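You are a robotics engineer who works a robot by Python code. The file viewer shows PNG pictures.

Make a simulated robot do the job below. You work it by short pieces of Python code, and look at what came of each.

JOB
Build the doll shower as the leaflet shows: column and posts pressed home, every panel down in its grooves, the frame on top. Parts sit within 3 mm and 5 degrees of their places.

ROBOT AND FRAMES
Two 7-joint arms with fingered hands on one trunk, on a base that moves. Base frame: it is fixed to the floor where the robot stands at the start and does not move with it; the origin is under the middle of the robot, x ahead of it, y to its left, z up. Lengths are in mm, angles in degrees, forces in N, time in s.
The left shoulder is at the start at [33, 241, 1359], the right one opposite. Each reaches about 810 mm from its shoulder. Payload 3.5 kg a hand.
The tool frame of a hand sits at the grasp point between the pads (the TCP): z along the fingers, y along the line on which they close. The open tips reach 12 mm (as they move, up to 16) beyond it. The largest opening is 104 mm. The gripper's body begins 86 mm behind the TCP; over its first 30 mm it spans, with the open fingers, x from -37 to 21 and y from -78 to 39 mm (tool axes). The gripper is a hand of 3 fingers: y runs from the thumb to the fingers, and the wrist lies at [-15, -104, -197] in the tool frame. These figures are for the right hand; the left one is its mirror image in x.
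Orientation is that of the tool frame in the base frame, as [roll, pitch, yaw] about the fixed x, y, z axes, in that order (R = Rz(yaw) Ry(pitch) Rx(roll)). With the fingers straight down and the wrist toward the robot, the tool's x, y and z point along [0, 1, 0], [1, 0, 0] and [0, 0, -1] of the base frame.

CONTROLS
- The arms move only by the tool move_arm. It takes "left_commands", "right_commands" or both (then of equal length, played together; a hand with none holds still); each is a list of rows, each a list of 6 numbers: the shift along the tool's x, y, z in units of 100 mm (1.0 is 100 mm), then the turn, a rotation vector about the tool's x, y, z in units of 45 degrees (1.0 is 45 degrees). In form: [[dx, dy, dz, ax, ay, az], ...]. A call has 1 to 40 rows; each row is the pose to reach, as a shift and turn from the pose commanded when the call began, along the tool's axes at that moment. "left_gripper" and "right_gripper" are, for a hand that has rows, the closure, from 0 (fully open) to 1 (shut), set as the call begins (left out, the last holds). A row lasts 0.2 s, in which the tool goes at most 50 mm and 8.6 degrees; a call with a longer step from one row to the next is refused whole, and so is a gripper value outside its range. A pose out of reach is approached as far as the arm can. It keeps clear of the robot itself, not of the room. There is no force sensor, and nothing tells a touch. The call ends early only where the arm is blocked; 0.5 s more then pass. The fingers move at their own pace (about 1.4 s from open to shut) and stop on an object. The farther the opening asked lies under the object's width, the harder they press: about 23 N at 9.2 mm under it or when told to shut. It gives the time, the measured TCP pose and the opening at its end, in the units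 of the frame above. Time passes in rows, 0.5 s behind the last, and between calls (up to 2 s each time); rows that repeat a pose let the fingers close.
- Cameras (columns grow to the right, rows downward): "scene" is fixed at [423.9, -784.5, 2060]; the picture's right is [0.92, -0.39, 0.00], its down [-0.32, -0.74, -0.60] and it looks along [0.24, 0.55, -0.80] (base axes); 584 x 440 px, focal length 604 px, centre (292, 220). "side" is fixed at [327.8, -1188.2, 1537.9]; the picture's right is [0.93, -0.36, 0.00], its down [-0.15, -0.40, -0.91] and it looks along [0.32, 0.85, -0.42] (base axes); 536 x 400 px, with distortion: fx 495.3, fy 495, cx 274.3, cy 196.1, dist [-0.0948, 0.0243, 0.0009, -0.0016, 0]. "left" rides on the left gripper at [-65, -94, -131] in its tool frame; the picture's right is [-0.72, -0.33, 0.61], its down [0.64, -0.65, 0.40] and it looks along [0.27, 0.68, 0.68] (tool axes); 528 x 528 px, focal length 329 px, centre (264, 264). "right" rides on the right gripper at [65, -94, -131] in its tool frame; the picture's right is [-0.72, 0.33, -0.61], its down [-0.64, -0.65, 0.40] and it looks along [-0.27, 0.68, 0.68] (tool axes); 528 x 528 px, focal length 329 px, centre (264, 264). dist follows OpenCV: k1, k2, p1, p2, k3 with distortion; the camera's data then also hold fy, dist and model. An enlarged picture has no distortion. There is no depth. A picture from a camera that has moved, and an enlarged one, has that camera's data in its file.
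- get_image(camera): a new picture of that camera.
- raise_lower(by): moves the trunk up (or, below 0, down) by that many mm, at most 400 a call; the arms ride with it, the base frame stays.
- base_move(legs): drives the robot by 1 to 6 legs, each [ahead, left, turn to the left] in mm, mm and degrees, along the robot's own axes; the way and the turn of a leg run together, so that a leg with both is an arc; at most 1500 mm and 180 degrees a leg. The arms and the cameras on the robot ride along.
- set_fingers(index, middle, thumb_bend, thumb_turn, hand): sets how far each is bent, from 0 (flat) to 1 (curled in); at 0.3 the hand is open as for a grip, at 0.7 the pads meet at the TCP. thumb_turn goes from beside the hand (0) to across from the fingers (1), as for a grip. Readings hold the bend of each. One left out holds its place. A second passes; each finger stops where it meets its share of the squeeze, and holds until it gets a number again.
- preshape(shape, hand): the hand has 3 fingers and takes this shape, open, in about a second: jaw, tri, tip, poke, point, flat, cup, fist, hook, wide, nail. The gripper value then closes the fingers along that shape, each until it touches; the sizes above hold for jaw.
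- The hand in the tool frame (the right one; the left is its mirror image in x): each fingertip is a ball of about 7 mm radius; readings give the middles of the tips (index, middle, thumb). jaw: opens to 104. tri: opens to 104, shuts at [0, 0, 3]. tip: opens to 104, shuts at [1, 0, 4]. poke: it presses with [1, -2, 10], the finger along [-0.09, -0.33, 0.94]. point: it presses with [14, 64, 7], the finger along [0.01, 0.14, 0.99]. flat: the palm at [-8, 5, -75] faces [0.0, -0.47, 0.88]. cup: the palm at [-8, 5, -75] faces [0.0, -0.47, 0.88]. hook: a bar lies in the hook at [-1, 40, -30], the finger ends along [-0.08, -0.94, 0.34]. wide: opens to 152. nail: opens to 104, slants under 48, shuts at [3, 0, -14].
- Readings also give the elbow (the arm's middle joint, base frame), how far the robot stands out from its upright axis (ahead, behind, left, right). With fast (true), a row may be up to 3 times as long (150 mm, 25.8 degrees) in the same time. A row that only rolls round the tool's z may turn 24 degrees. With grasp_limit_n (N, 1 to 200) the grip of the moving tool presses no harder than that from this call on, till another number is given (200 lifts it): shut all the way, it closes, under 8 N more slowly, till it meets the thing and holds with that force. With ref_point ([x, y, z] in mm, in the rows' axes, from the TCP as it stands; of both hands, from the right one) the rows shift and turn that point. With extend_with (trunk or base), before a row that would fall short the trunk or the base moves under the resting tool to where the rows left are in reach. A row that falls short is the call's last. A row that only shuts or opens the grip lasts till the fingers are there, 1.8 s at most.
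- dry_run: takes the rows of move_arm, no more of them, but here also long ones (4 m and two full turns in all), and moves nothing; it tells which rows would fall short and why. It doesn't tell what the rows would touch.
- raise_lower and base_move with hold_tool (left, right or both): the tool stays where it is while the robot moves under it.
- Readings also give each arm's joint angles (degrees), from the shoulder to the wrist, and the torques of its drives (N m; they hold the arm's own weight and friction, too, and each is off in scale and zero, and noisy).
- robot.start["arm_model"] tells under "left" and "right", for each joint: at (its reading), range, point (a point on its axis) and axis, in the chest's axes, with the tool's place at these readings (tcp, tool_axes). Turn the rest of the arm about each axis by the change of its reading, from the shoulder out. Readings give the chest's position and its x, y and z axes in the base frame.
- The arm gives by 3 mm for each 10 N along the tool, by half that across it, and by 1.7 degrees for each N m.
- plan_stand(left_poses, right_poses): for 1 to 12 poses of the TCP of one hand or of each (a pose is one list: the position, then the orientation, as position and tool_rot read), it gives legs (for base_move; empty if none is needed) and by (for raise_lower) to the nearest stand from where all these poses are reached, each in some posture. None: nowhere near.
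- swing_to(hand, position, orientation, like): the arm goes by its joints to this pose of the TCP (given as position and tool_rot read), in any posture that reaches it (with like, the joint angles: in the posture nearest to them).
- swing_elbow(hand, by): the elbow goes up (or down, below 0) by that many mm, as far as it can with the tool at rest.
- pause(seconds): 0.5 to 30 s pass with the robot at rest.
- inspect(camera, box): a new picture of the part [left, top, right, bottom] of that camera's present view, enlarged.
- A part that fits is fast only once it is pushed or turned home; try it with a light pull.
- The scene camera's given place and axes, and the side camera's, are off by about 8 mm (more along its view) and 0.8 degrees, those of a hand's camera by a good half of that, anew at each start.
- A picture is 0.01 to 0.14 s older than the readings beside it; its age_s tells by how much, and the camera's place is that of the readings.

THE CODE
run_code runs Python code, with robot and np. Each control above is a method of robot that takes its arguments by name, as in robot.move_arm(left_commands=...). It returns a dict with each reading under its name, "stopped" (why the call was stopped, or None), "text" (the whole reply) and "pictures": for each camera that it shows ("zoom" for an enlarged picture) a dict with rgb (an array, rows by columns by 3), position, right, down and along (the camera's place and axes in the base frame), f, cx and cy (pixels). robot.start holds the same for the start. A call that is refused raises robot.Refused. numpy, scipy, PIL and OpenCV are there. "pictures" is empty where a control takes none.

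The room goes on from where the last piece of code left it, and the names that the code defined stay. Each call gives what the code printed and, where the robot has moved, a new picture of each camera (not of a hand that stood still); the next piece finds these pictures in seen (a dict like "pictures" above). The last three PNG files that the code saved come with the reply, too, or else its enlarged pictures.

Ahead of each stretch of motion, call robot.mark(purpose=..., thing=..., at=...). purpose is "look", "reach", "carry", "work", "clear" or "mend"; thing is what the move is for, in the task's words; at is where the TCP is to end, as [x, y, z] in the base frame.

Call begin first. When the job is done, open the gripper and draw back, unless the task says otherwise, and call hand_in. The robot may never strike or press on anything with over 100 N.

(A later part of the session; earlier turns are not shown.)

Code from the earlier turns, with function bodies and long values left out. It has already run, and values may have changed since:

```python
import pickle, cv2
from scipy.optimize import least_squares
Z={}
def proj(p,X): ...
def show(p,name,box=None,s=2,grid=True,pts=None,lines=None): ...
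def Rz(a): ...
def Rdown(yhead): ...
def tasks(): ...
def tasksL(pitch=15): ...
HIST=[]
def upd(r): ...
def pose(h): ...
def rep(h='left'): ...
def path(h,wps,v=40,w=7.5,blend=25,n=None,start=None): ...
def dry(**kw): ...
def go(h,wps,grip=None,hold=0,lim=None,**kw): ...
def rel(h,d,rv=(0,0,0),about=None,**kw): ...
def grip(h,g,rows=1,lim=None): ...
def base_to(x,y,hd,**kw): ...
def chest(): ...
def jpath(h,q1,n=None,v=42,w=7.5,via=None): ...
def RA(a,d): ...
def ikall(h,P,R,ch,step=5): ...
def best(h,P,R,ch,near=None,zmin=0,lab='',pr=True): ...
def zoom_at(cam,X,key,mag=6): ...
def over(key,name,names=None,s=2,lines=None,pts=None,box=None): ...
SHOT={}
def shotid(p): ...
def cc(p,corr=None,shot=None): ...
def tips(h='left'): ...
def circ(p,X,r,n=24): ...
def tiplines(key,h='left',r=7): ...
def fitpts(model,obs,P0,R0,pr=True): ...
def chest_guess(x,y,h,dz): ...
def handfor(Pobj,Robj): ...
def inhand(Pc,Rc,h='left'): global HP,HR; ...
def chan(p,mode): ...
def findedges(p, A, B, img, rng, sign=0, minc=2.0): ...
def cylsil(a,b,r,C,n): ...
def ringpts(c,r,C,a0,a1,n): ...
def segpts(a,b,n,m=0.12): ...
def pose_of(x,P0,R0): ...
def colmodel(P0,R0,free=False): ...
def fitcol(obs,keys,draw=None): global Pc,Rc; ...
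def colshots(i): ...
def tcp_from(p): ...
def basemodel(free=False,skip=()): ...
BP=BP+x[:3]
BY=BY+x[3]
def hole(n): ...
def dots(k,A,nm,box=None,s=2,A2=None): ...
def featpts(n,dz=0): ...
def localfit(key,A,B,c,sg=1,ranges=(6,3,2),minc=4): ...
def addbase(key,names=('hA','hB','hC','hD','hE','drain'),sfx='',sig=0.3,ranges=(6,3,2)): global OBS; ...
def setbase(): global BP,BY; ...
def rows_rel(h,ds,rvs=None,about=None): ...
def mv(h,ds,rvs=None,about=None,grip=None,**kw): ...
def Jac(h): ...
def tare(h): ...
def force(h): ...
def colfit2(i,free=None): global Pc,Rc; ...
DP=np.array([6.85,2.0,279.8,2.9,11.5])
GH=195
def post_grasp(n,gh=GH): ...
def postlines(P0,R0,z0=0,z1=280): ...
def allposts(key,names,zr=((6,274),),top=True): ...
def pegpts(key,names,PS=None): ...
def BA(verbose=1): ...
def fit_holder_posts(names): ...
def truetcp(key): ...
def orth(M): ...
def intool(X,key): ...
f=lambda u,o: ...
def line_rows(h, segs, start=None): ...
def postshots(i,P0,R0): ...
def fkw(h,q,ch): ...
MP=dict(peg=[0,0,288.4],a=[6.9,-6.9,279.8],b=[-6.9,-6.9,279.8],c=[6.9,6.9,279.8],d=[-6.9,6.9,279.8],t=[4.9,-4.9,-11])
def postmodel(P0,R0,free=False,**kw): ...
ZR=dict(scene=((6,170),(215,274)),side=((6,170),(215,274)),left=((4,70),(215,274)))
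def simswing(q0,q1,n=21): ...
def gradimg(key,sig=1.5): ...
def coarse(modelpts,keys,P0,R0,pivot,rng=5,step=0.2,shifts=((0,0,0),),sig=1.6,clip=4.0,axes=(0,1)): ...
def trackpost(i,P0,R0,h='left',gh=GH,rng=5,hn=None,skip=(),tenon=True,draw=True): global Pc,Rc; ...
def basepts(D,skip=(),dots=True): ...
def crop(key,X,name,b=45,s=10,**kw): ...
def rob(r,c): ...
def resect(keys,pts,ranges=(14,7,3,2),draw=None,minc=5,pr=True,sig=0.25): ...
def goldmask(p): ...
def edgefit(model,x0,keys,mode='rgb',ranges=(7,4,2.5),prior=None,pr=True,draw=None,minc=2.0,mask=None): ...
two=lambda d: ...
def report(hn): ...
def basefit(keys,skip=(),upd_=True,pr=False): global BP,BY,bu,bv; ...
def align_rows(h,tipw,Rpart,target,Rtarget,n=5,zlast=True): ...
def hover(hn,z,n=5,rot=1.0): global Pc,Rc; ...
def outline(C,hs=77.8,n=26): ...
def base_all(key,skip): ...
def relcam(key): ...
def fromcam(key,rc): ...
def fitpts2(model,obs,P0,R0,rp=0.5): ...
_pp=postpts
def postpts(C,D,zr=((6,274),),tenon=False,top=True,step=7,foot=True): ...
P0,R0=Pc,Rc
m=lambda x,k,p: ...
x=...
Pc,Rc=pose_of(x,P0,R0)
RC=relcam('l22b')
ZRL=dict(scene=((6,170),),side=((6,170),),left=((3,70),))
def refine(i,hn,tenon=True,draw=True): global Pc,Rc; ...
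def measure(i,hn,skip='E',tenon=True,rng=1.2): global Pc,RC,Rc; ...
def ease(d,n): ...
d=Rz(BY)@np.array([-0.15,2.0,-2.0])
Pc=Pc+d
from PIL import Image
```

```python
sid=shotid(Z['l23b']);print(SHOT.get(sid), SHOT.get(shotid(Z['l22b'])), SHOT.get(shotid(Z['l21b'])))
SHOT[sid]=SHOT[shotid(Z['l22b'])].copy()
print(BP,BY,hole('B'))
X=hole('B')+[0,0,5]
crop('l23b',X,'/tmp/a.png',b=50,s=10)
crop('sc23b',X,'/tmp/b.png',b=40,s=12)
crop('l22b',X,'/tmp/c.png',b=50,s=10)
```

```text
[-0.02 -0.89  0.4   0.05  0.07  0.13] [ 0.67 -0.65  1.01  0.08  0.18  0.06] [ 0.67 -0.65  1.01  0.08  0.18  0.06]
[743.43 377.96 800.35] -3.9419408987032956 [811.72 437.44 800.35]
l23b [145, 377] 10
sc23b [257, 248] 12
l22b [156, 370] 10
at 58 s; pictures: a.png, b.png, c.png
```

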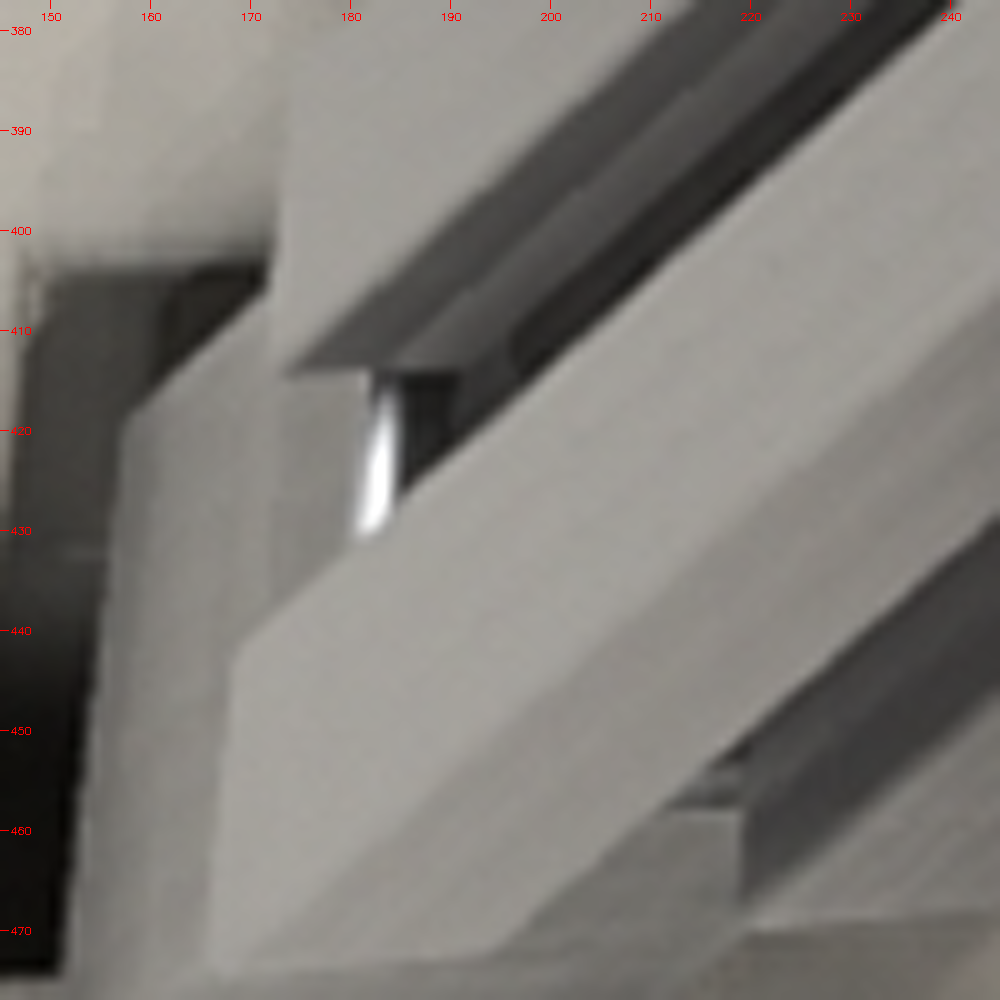

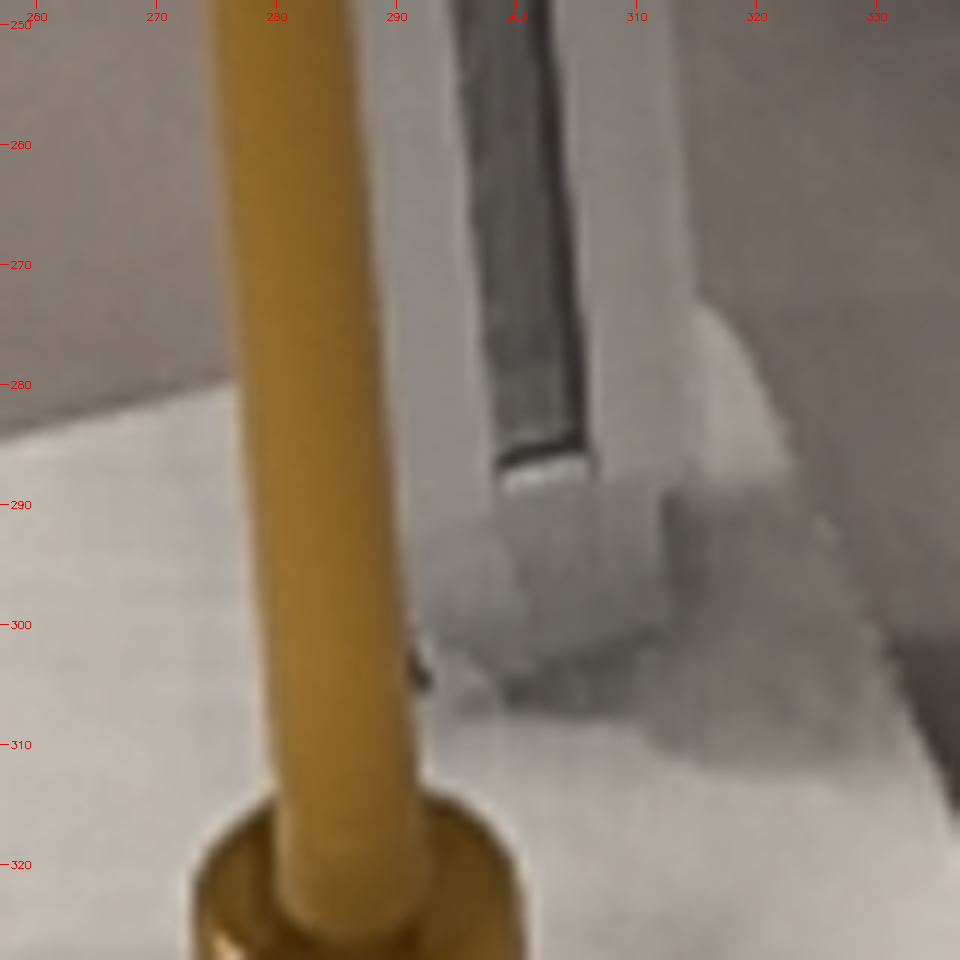

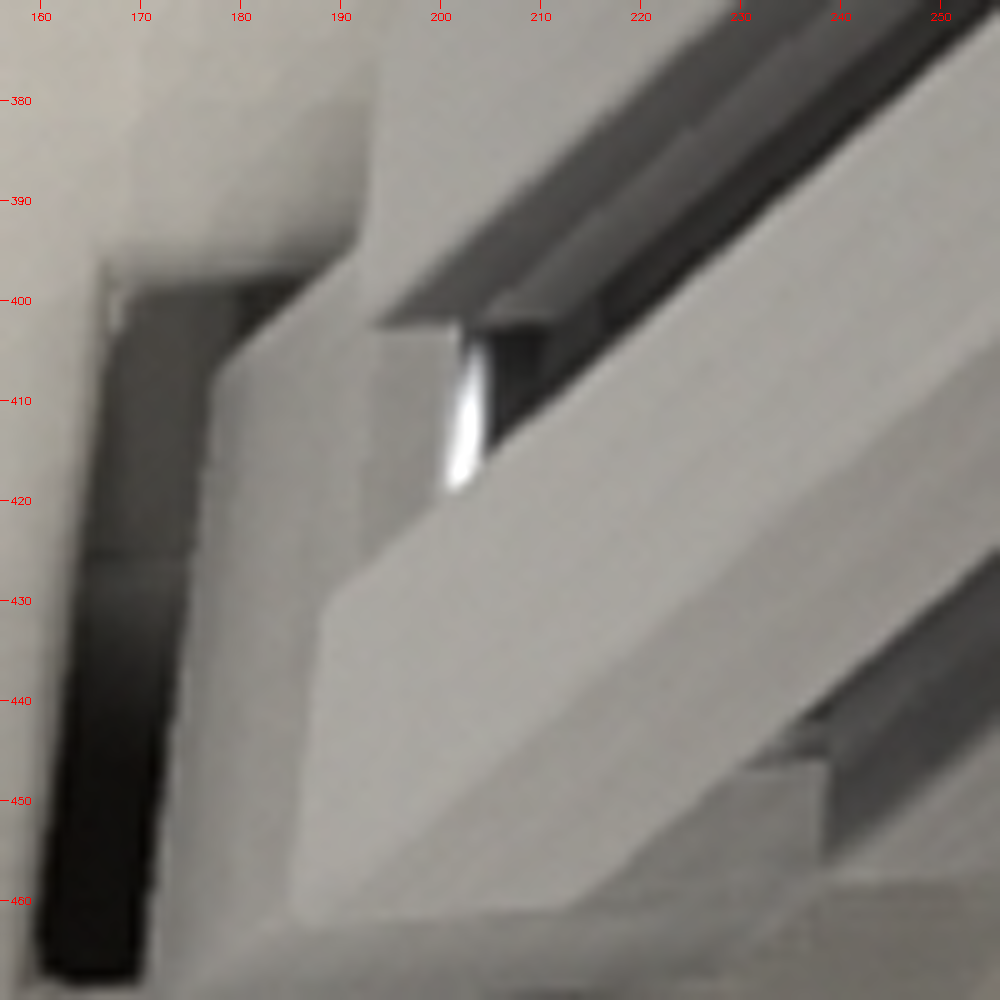

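```python
show(Z['l23b'],'/tmp/a.png',box=[125,385,265,525],s=7)
show(Z['l22b'],'/tmp/b.png',box=[140,378,280,518],s=7)
crop('sd23b',X,'/tmp/c.png',b=40,s=12)
print(proj(cc(Z['l23b']),[hole('B')+Rz(BY)@[a,b,0] for a in(-5.4,5.4) for b in (-5.4,5.4)]))
print(proj(cc(Z['l22b']),[hole('B')+Rz(BY)@[a,b,0] for a in(-5.4,5.4) for b in (-5.4,5.4)]))
```

```text
sd23b [230, 226] 12
[[146.72 476.5 ]
 [155.35 405.96]
 [209.05 471.44]
 [215.51 402.94]]
[[158.05 469.45]
 [167.17 398.98]
 [220.87 464.64]
 [227.79 396.21]]
at 58 s; pictures: a.png, b.png, c.png
```

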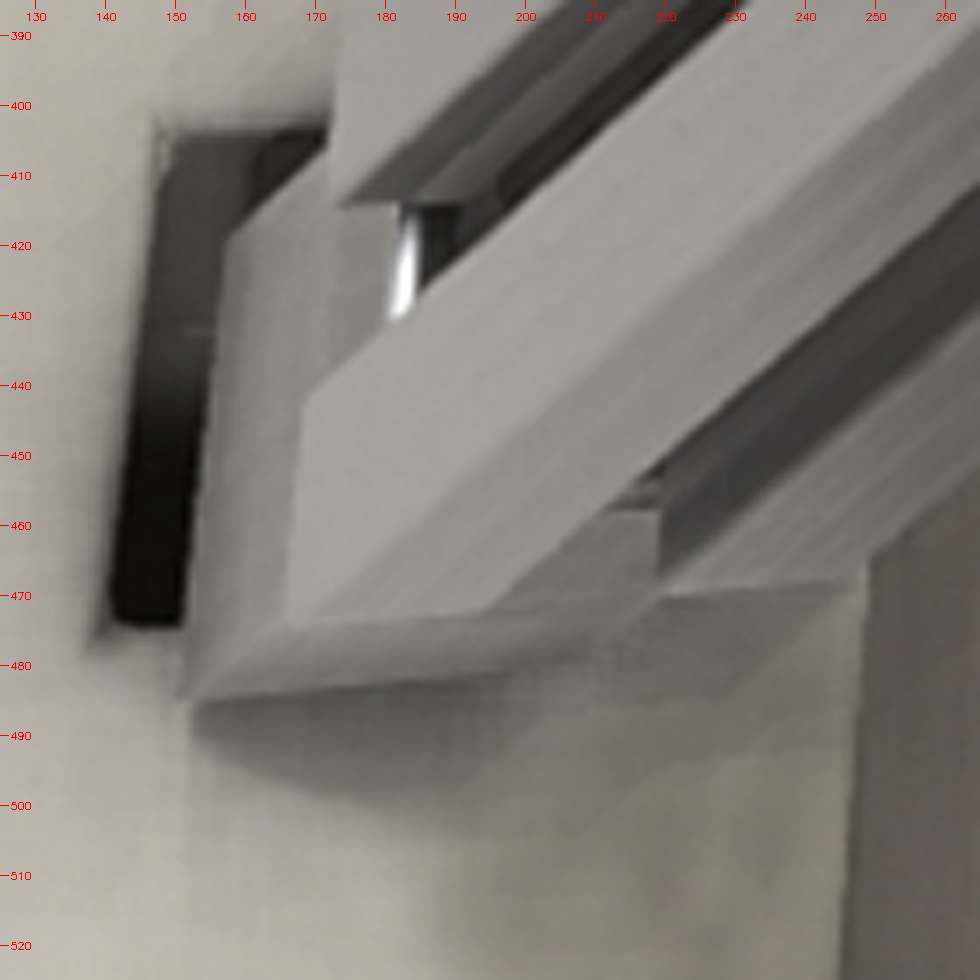

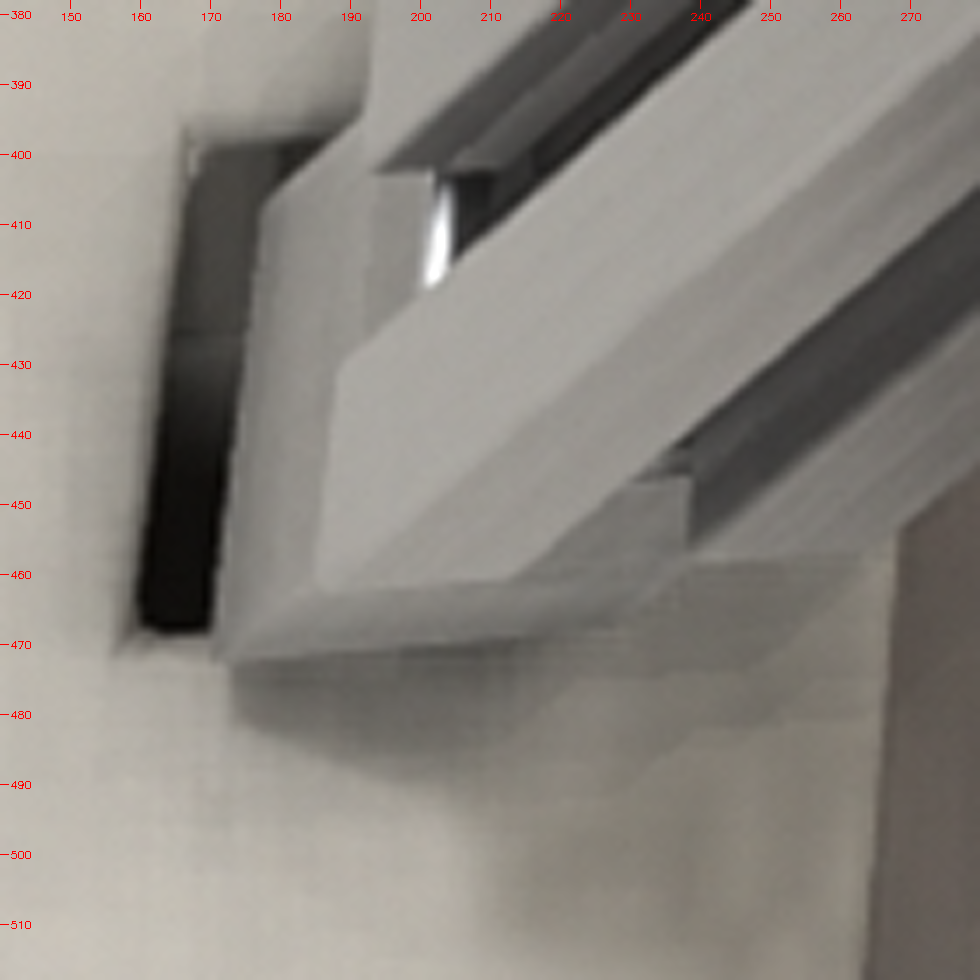

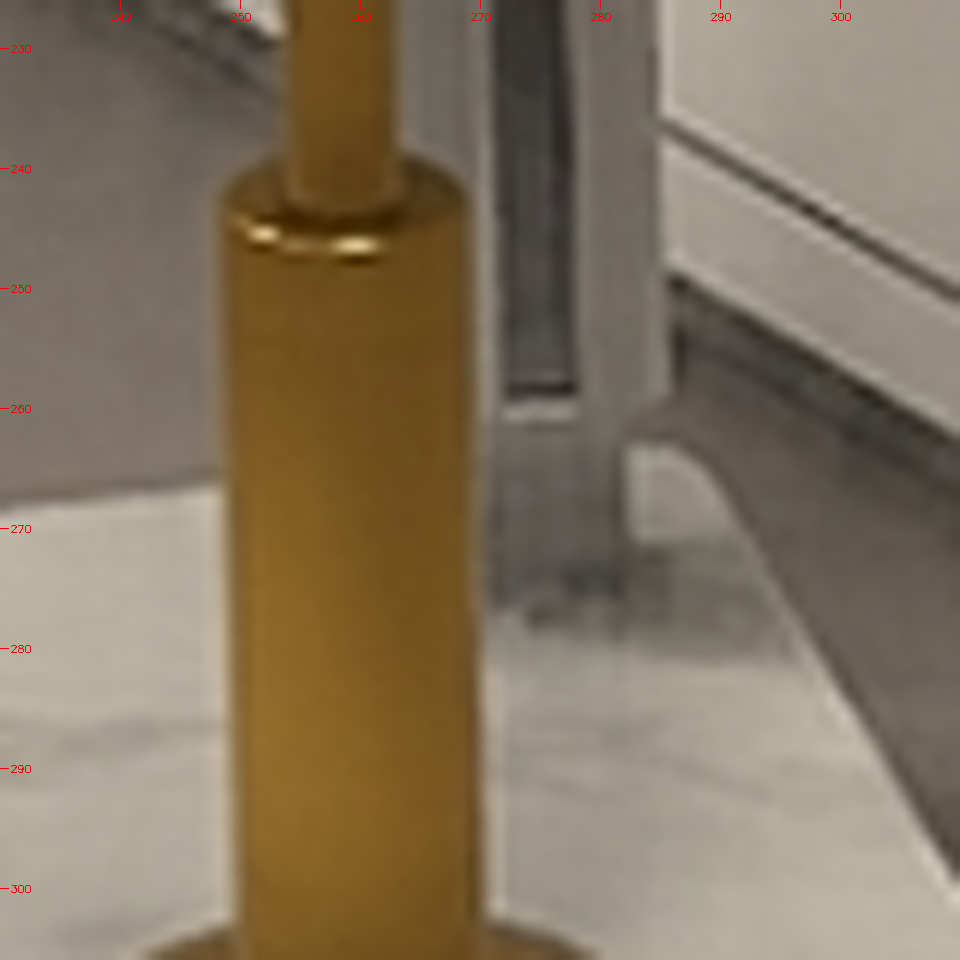

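```python
def hc(hn,a,b,h=5.4): return hole(hn)+Rz(BY)@[a*h,b*h,0]
def resect_pts(key,Xs,uvs):
    sid=shotid(Z[key]);x0=SHOT.get(sid,np.zeros(6)).copy();Xs=np.array(Xs);uvs=np.array(uvs,float)
    def res(y):
        p=cc(Z[key],shot={sid:y});return np.r_[((proj(p,Xs)-uvs)*np.linalg.norm(Xs-p['position'],axis=1)[:,None]/p['f']).ravel()/0.1,y[:3]/0.8,y[3:]/0.13]
    s=least_squares(res,x0);SHOT[sid]=s.x;print('resect_pts',s.x,res(s.x)[:-6]*0.1)
resect_pts('l23b',[hc('B',-1,-1),hc('B',-1,1)],[(140.5,474.6),(149.0,404.0)])
resect(['l23b','l23c'],base_all('l23b','E'),ranges=(4,3,2),sig=0.2)
print(proj(cc(Z['l23b']),[hc('B',-1,-1),hc('B',-1,1)]))
def dirs(key,uv):
    p=Z[key];return np.array([(uv[0]-p['cx'])/p['f'],(uv[1]-p['cy'])/p['f']])*250
print('tenon corner in cam 22',dirs('l22b',(171.3,472.6)),'23',dirs('l23b',(151.2,485.0)))
print('groove corner in cam 22',dirs('l22b',(193,402.7)),'23',dirs('l23b',(173,414.6)))
obs={'l23b':{'t_mm':(151.2,485.0),'t_mp':(157.6,419.0),'g_mp':(173,414.6),'g_mm':(168.6,442),'s_mm':(165.5,474.5),'g_m2':(193,472.5),'g_pm':(220,470.3),'s_pm':(248.5,467)},
     'sc23b':{'t_pm':(312.8,301.0),'s_pm':(316.2,286.8)},'sd23b':{'t_pm':(282.2,276),'s_pm':(286.3,259.3)}}
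P0=hole('B')+[0,-2,12];R0=Rz(BY)
Pc,Rc=fitpts2(MP,obs,P0,R0,rp=1.0);report('B')
A=np.array([Pc+Rc@np.array(v) for v in MP.values()])
over('l23b','/tmp/a.png',pts=A,s=7,box=[125,385,265,525])
over('sc23b','/tmp/b.png',pts=A,s=12,box=[270,260,340,330])
over('l23','/tmp/c.png',pts=A,s=2)
```

```text
resect_pts [ 1.23 -0.37  0.99  0.11  0.21 -0.06] [-0.04 -0.01  0.06  0.01]
  resect l23b n 17 med|r| 0.04 inl 0.94 [ 1.26 -0.27  1.3   0.08  0.24 -0.02]
  resect l23c n 21 med|r| 0.07 inl 0.90 [ 1.26 -0.27  1.3   0.08  0.24 -0.02]
[[139.4  475.15]
 [148.27 404.52]]
tenon corner in cam 22 [-145.31  190.14] 23 [-144.57  192.5 ]
groove corner in cam 22 [-141.19  176.86] 23 [-140.43  179.12]
res mm [ 0.09 -0.36  0.09  0.07 -0.42  0.01  0.04 -0.2   0.02  0.19  0.6   0.   -0.28  0.01 -0.28  0.17  0.1  -0.64  0.63 -0.23 -0.02 -1.66 -0.14  0.2 ]
tip-hole [ 0.62 -2.59  2.37] rpy [-1.18  0.86  0.84]
at 58 s; pictures: a.png, b.png, c.png
```

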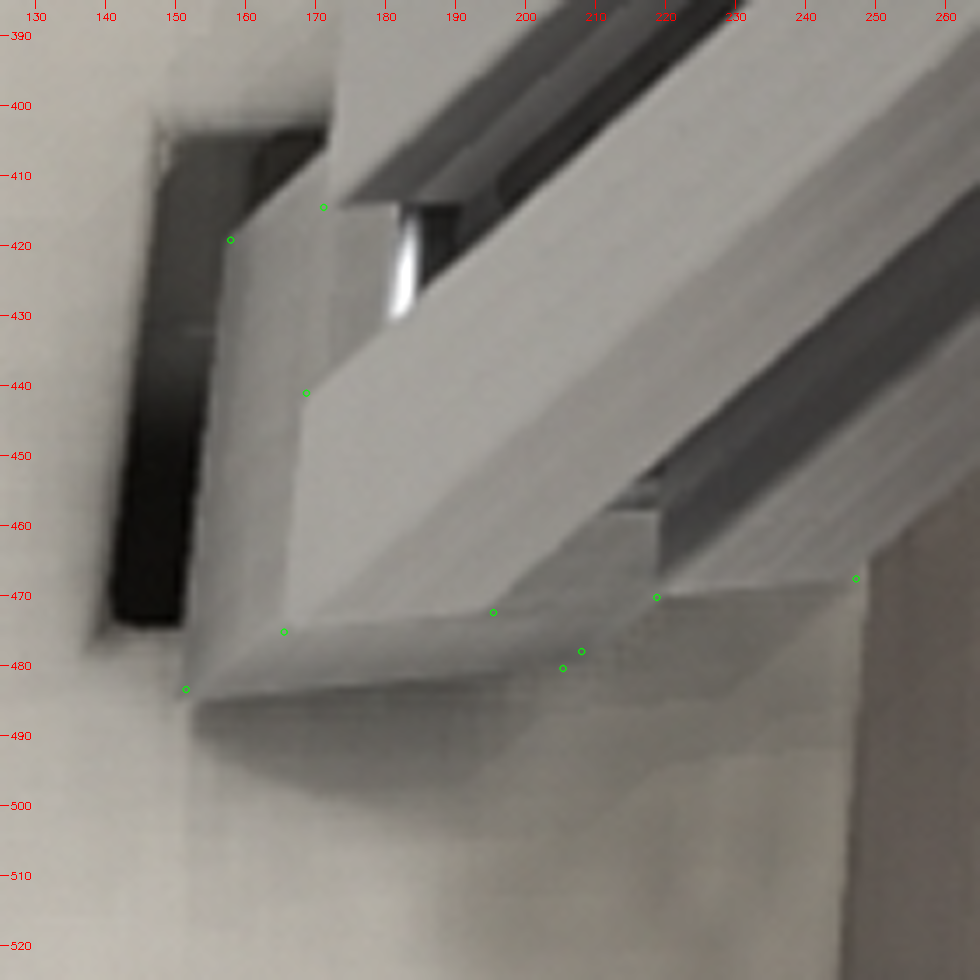

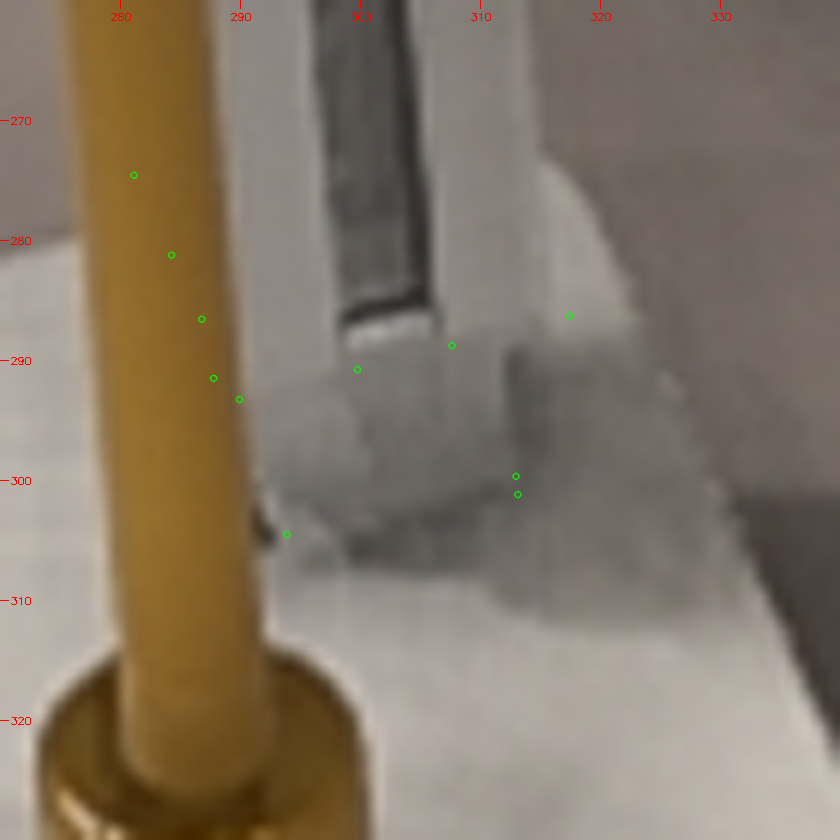

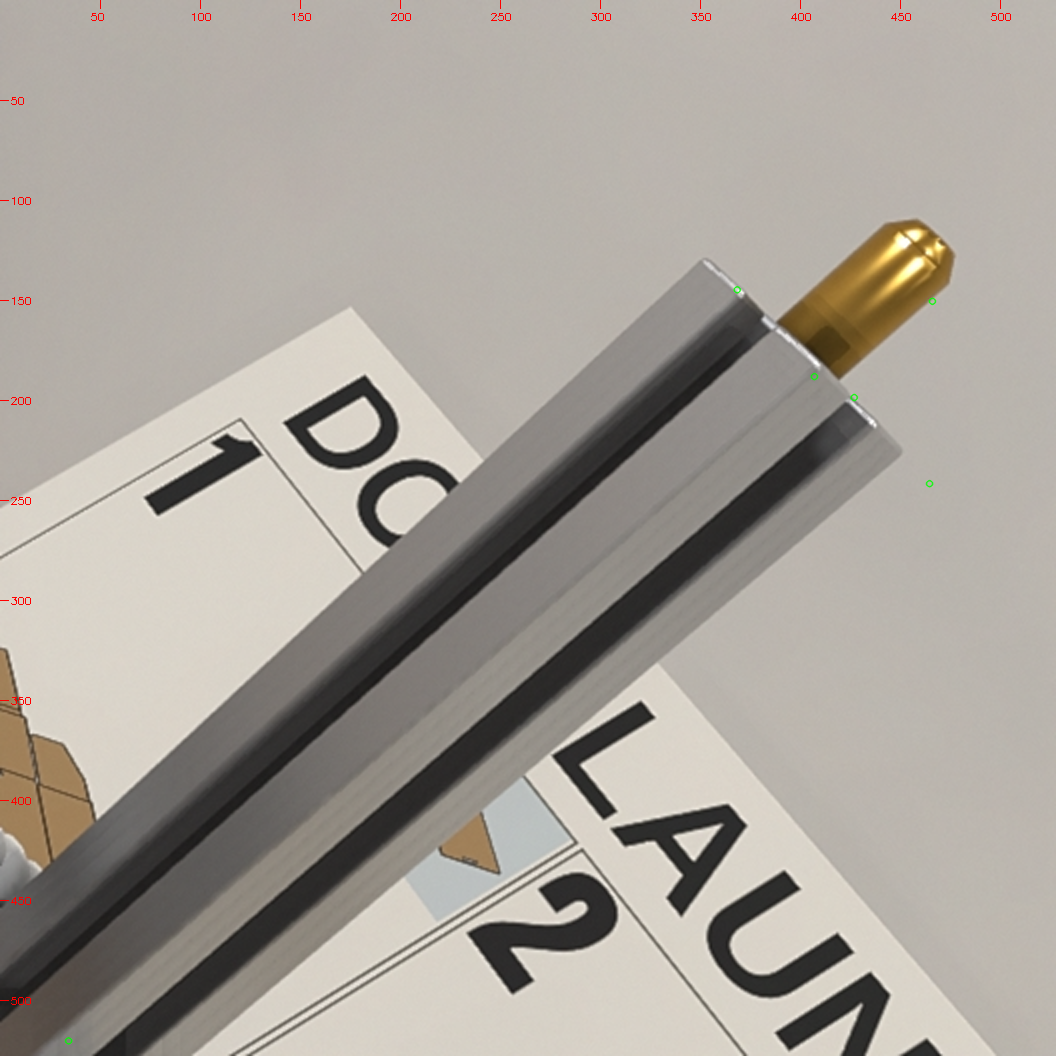

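```python
def strip(keys,X,name,b=28,s=8):
    L=[]
    for row in keys:
        R=[]
        for k in row:
            c=proj(cc(Z[k]),X)[0];M=np.array([[s,0,b*s-(c[0]-0.5)*s-0.5],[0,s,b*s-(c[1]-0.5)*s-0.5]])
            im=cv2.warpAffine(np.ascontiguousarray(Z[k]['rgb']),M,(2*b*s,2*b*s),flags=cv2.INTER_CUBIC)
            lo,hi=np.percentile(im,[1,99]);im=np.clip((im.astype(float)-lo)/(hi-lo)*255,0,255).astype(np.uint8)
            cv2.drawMarker(im,(b*s,b*s),(255,0,0),cv2.MARKER_CROSS,12,1);cv2.putText(im,k,(4,14),0,0.5,(255,0,0),1);R.append(im)
        L.append(np.hstack(R))
    Image.fromarray(np.vstack(L)).save(name)
strip([['sc21b','sc22b','sc23b'],['sd21b','sd22b','sd23b']],hc('B',1,-1),'/tmp/a.png',b=30,s=7)
for h in HIST[-5:]: print(h['clock'],h['left_position'],h['left_tool_rot'],h['left_joint torques'],h['left_fingertips'])
```

```text
49.1 [850.3, -19.7, 1163.9] [157.4, 85.0, 68.8] [13.25, 0.55, 8.48, 0.11, -0.04, 1.01, -0.01] [[-5.0, 6.8, 3.8], [11.0, 8.0, 4.1], [0.8, -14.4, 2.7]]
55.2 [807.7, 439.8, 1010.9] [-179.5, 85.2, 178.9] [6.06, 9.17, 4.94, 3.91, -1.02, 0.5, -0.03] [[-5.2, 6.2, 3.9], [11.0, 8.0, 4.1], [0.7, -14.7, 3.0]]
56.4 [806.8, 441.7, 1007.6] [-161.9, 84.3, -162.3] [6.14, 8.68, 4.9, 3.7, -1.11, 0.66, 0.01] [[-5.2, 6.2, 3.9], [11.0, 8.0, 4.1], [0.7, -14.7, 3.0]]
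57.3 [809.0, 439.5, 1008.1] [-161.9, 84.3, -162.3] [5.93, 8.75, 4.97, 3.78, -1.0, 0.61, -0.01] [[-5.2, 6.2, 3.9], [11.0, 8.0, 4.1], [0.7, -14.7, 3.0]]
58.4 [808.4, 440.3, 1007.4] [-161.6, 84.4, -161.9] [3.93, 7.76, 3.81, 3.32, -0.63, 0.26, -0.11] [[-5.4, 5.5, 3.4], [11.0, 8.0, 4.1], [-1.1, -14.7, 2.9]]
at 58 s; pictures: a.png
```

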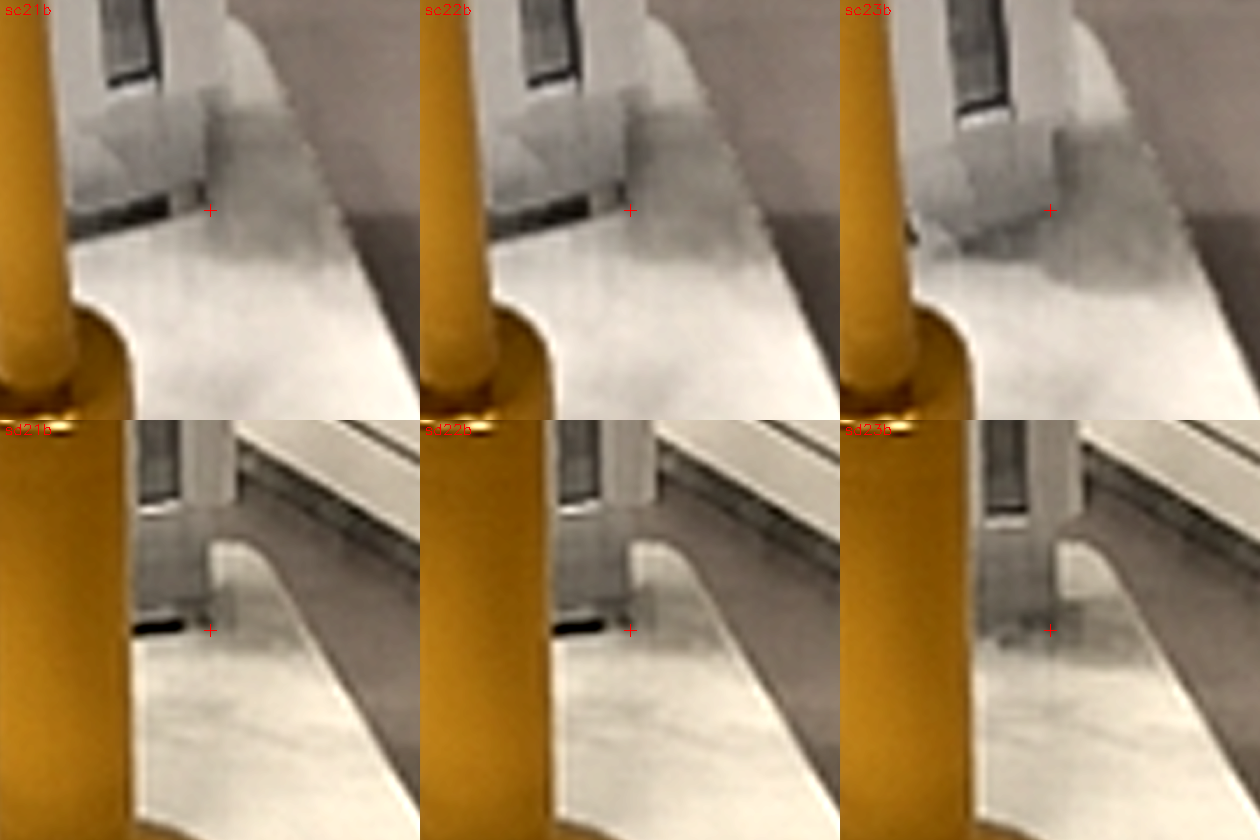

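```python
robot.mark(purpose='carry',thing='post',at=[808,441,1009])
d=Rz(BY)@np.array([-0.6,1.0,1.6])
mv('left',ease(d,2));rep();force('left')
i=24
P0=hole('B')+[0,0,12]
def shots(i,P0):
    postshots(i,P0,np.eye(3));zoom_at('scene',BP,f'sc{i}c',6);zoom_at('side',BP,f'sd{i}c',6)
shots(24,P0)
SHOT[shotid(Z['l24b'])]=SHOT[shotid(Z['l23b'])].copy()
crop('l24b',hole('B')+[0,0,3],'/tmp/b.png',b=70,s=7)
strip([['sc22b','sc23b','sc24b'],['sd22b','sd23b','sd24b']],hc('B',1,-1),'/tmp/a.png',b=30,s=7)
```

```text
t 59.6 left [806.6, 441.8, 1008.1] [-161.9, 84.3, -162.3] w 5.4 
  q [3.1, 40.3, 13.5, 116.8, -18.9, -52.2, 144.4] tq [6.16, 9.71, 5.08, 4.03, -0.95, 0.54, -0.05] elbow [344.9, 356.2, 929.8] 
  tips [[-5.4, 5.5, 3.4], [11.0, 8.0, 4.1], [-1.1, -14.7, 2.9]] base [258.5, -81.6, -0.5] chest [319.1, -81.9, 1159.6] [0.1672, -0.001, 0.9859]
  force on the world ~ [0.  0.1 0.5] res [ 0.   0.8 -0.1  0.1  0.1 -0.1 -0.1]
l24b [112, 369] 7
at 60 s; pictures: scene, side, b.png, a.png
```

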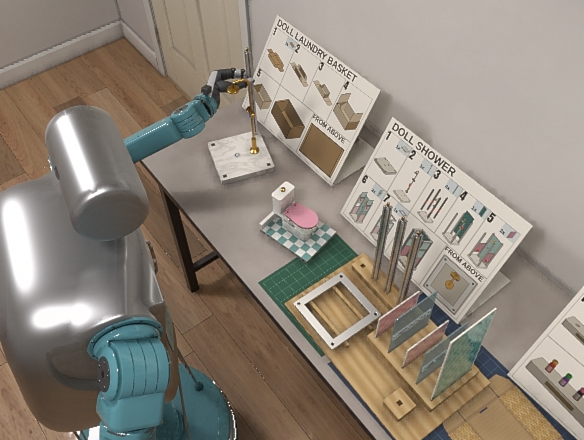

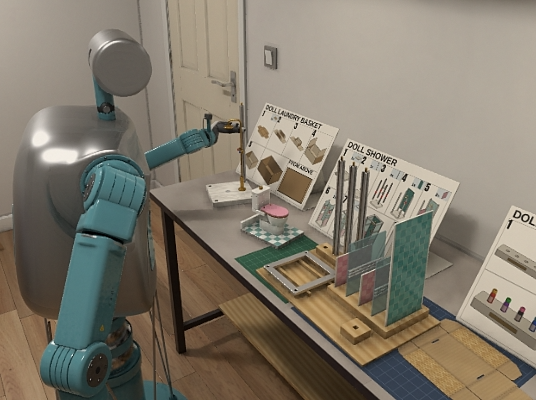

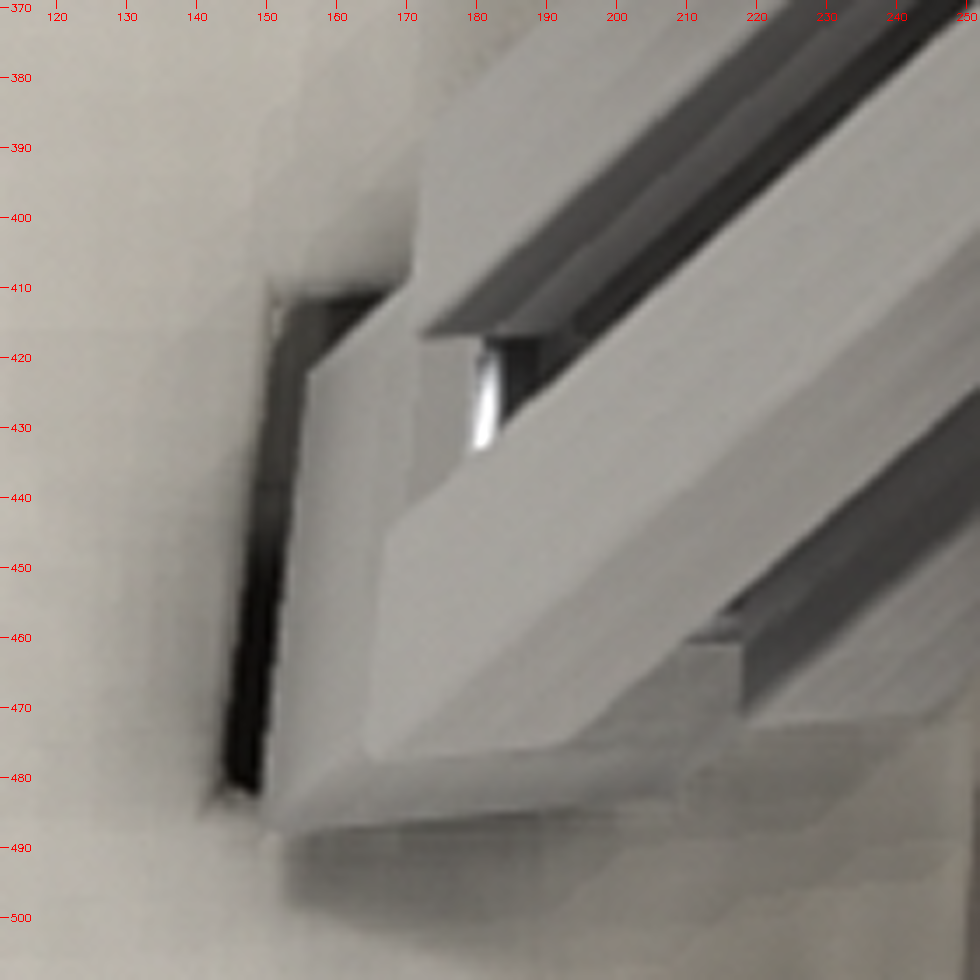

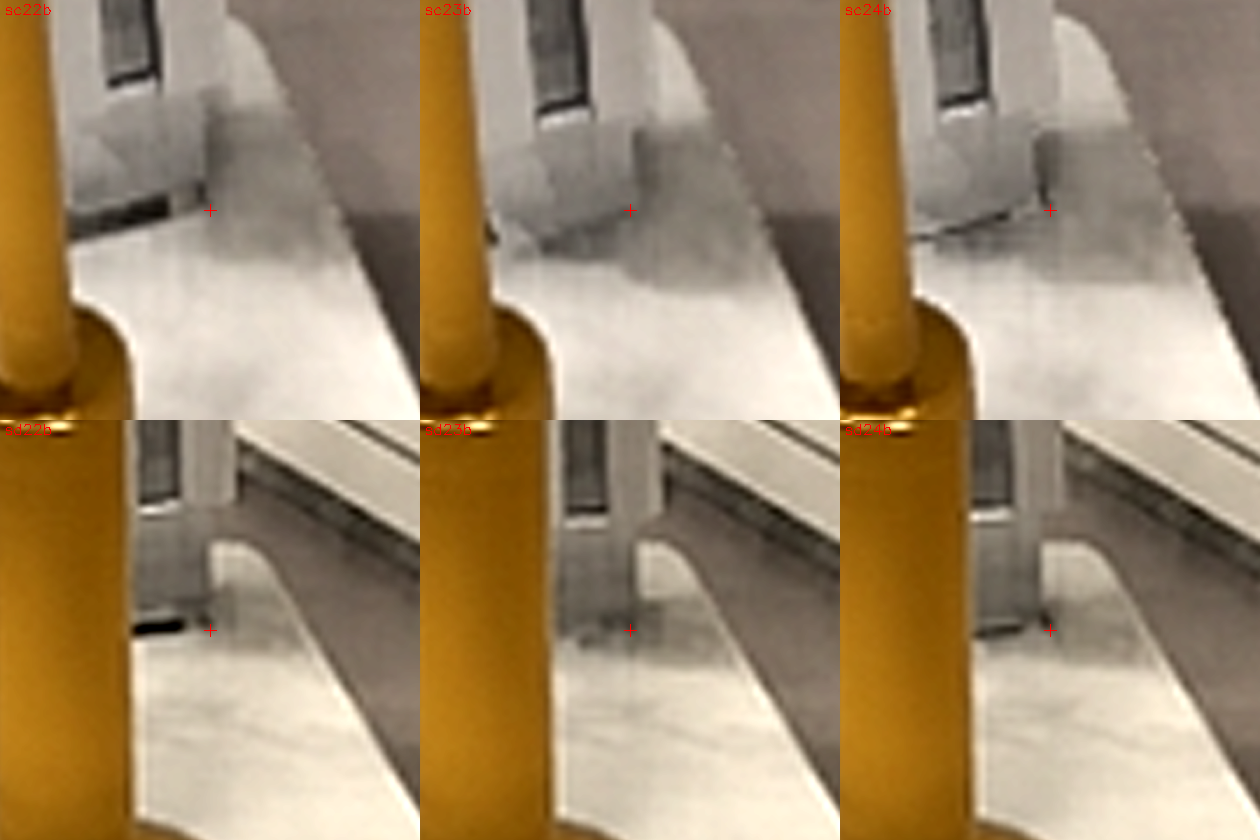

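```python
d=Rz(BY)@np.array([0.3,2.5,0.0])
mv('left',ease(d,2));rep();force('left')
shots(25,P0)
SHOT[shotid(Z['l25b'])]=SHOT[shotid(Z['l23b'])].copy()
crop('l25b',hole('B')+[0,0,3],'/tmp/b.png',b=70,s=7)
strip([['sc23b','sc24b','sc25b'],['sd23b','sd24b','sd25b']],hc('B',1,-1),'/tmp/a.png',b=30,s=7)
```

```text
t 60.4 left [807.4, 445.4, 1008.7] [-161.9, 84.3, -162.3] w 5.4 
  q [3.1, 40.6, 13.9, 116.3, -18.4, -51.8, 144.4] tq [5.94, 9.74, 5.09, 3.88, -0.91, 0.51, -0.03] elbow [340.9, 360.7, 930.7] 
  tips [[-5.4, 5.5, 3.4], [11.0, 8.0, 4.1], [-1.1, -14.7, 2.9]] base [258.5, -81.6, -0.5] chest [319.1, -81.9, 1159.6] [0.1672, -0.001, 0.9859]
  force on the world ~ [0.1 0.3 0.2] res [-0.1  0.9 -0.1  0.1  0.1 -0.1 -0. ]
l25b [110, 393] 7
at 60 s; pictures: scene, left, side, b.png, a.png
```

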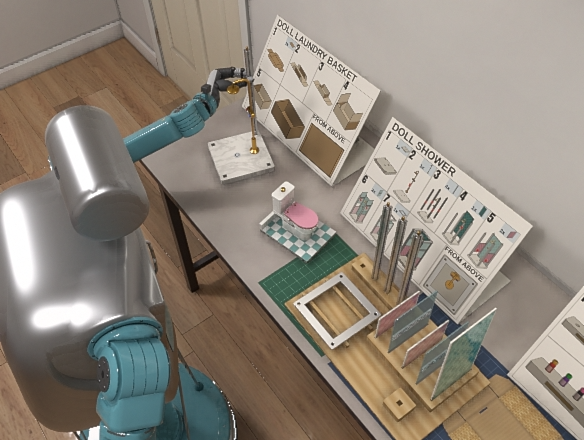

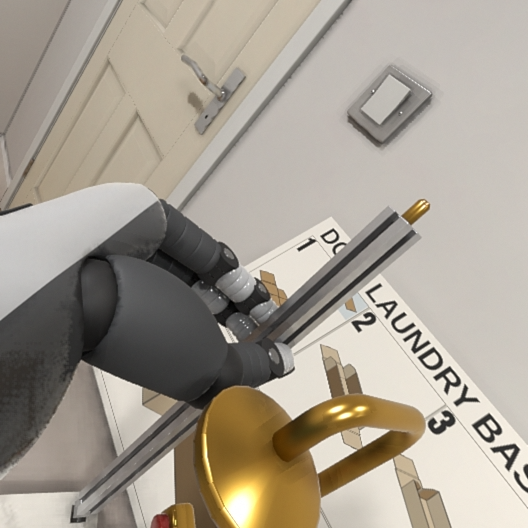

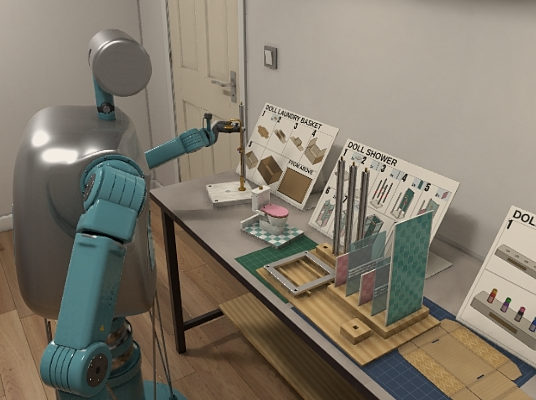

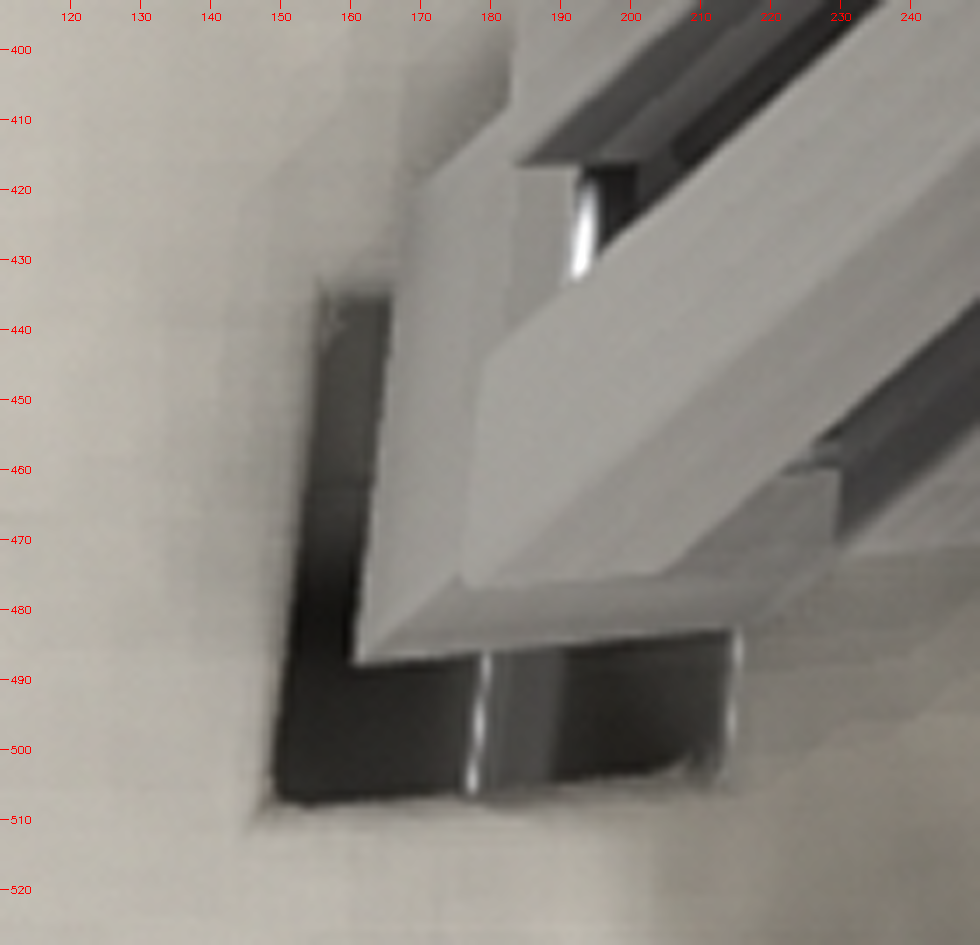

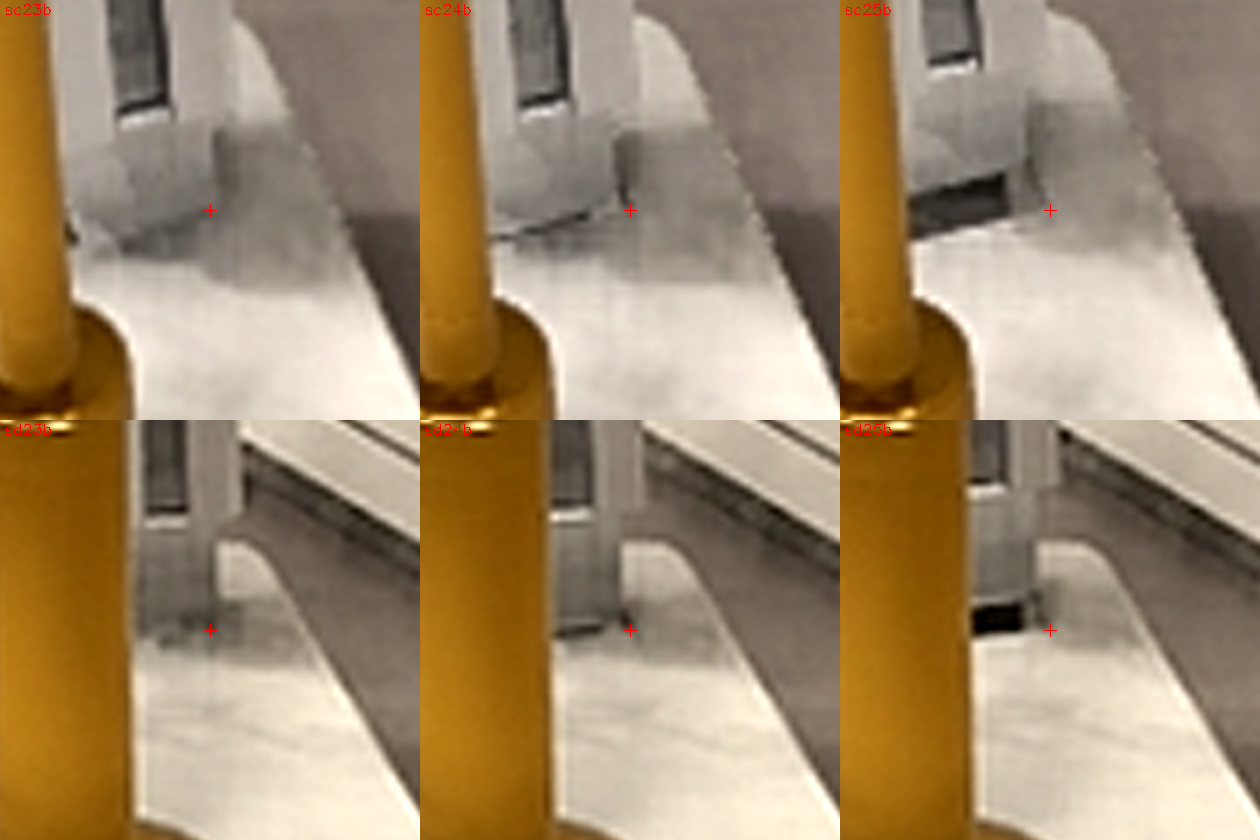

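```python
ds=[Rz(BY)@np.array(v) for v in [(0.1,-0.9,0),(0.2,-1.5,-0.4),(0.2,-1.5,-1.6),(0.2,-1.5,-3.2),(0.2,-1.5,-4.5),(0.2,-1.5,-5)]]
mv('left',ds);rep();force('left')
shots(26,P0)
SHOT[shotid(Z['l26b'])]=SHOT[shotid(Z['l23b'])].copy()
crop('l26b',hole('B')+[0,0,3],'/tmp/b.png',b=70,s=7)
strip([['sc24b','sc25b','sc26b'],['sd24b','sd25b','sd26b']],hc('B',1,-1),'/tmp/a.png',b=30,s=7)
```

```text
t 62.1 left [808.3, 444.7, 1006.0] [-163.8, 84.7, -164.2] w 5.4 
  q [3.2, 39.8, 13.7, 116.1, -19.4, -51.2, 144.5] tq [3.13, 7.82, 2.93, 1.78, 0.15, -0.12, -0.25] elbow [344.7, 356.6, 927.1] 
  tips [[-4.3, 6.4, 2.8], [11.0, 8.0, 4.1], [-1.1, -14.7, 2.9]] base [258.5, -81.6, -0.5] chest [318.7, -82.3, 1159.7] [0.1667, -0.0013, 0.986]
  force on the world ~ [ 1.3 -0.2 -6.2] res [-0.1  0.8  0.2  0.2  0.3 -0.1 -0. ]
l26b [107, 378] 7
at 62 s; pictures: scene, side, b.png, a.png
```

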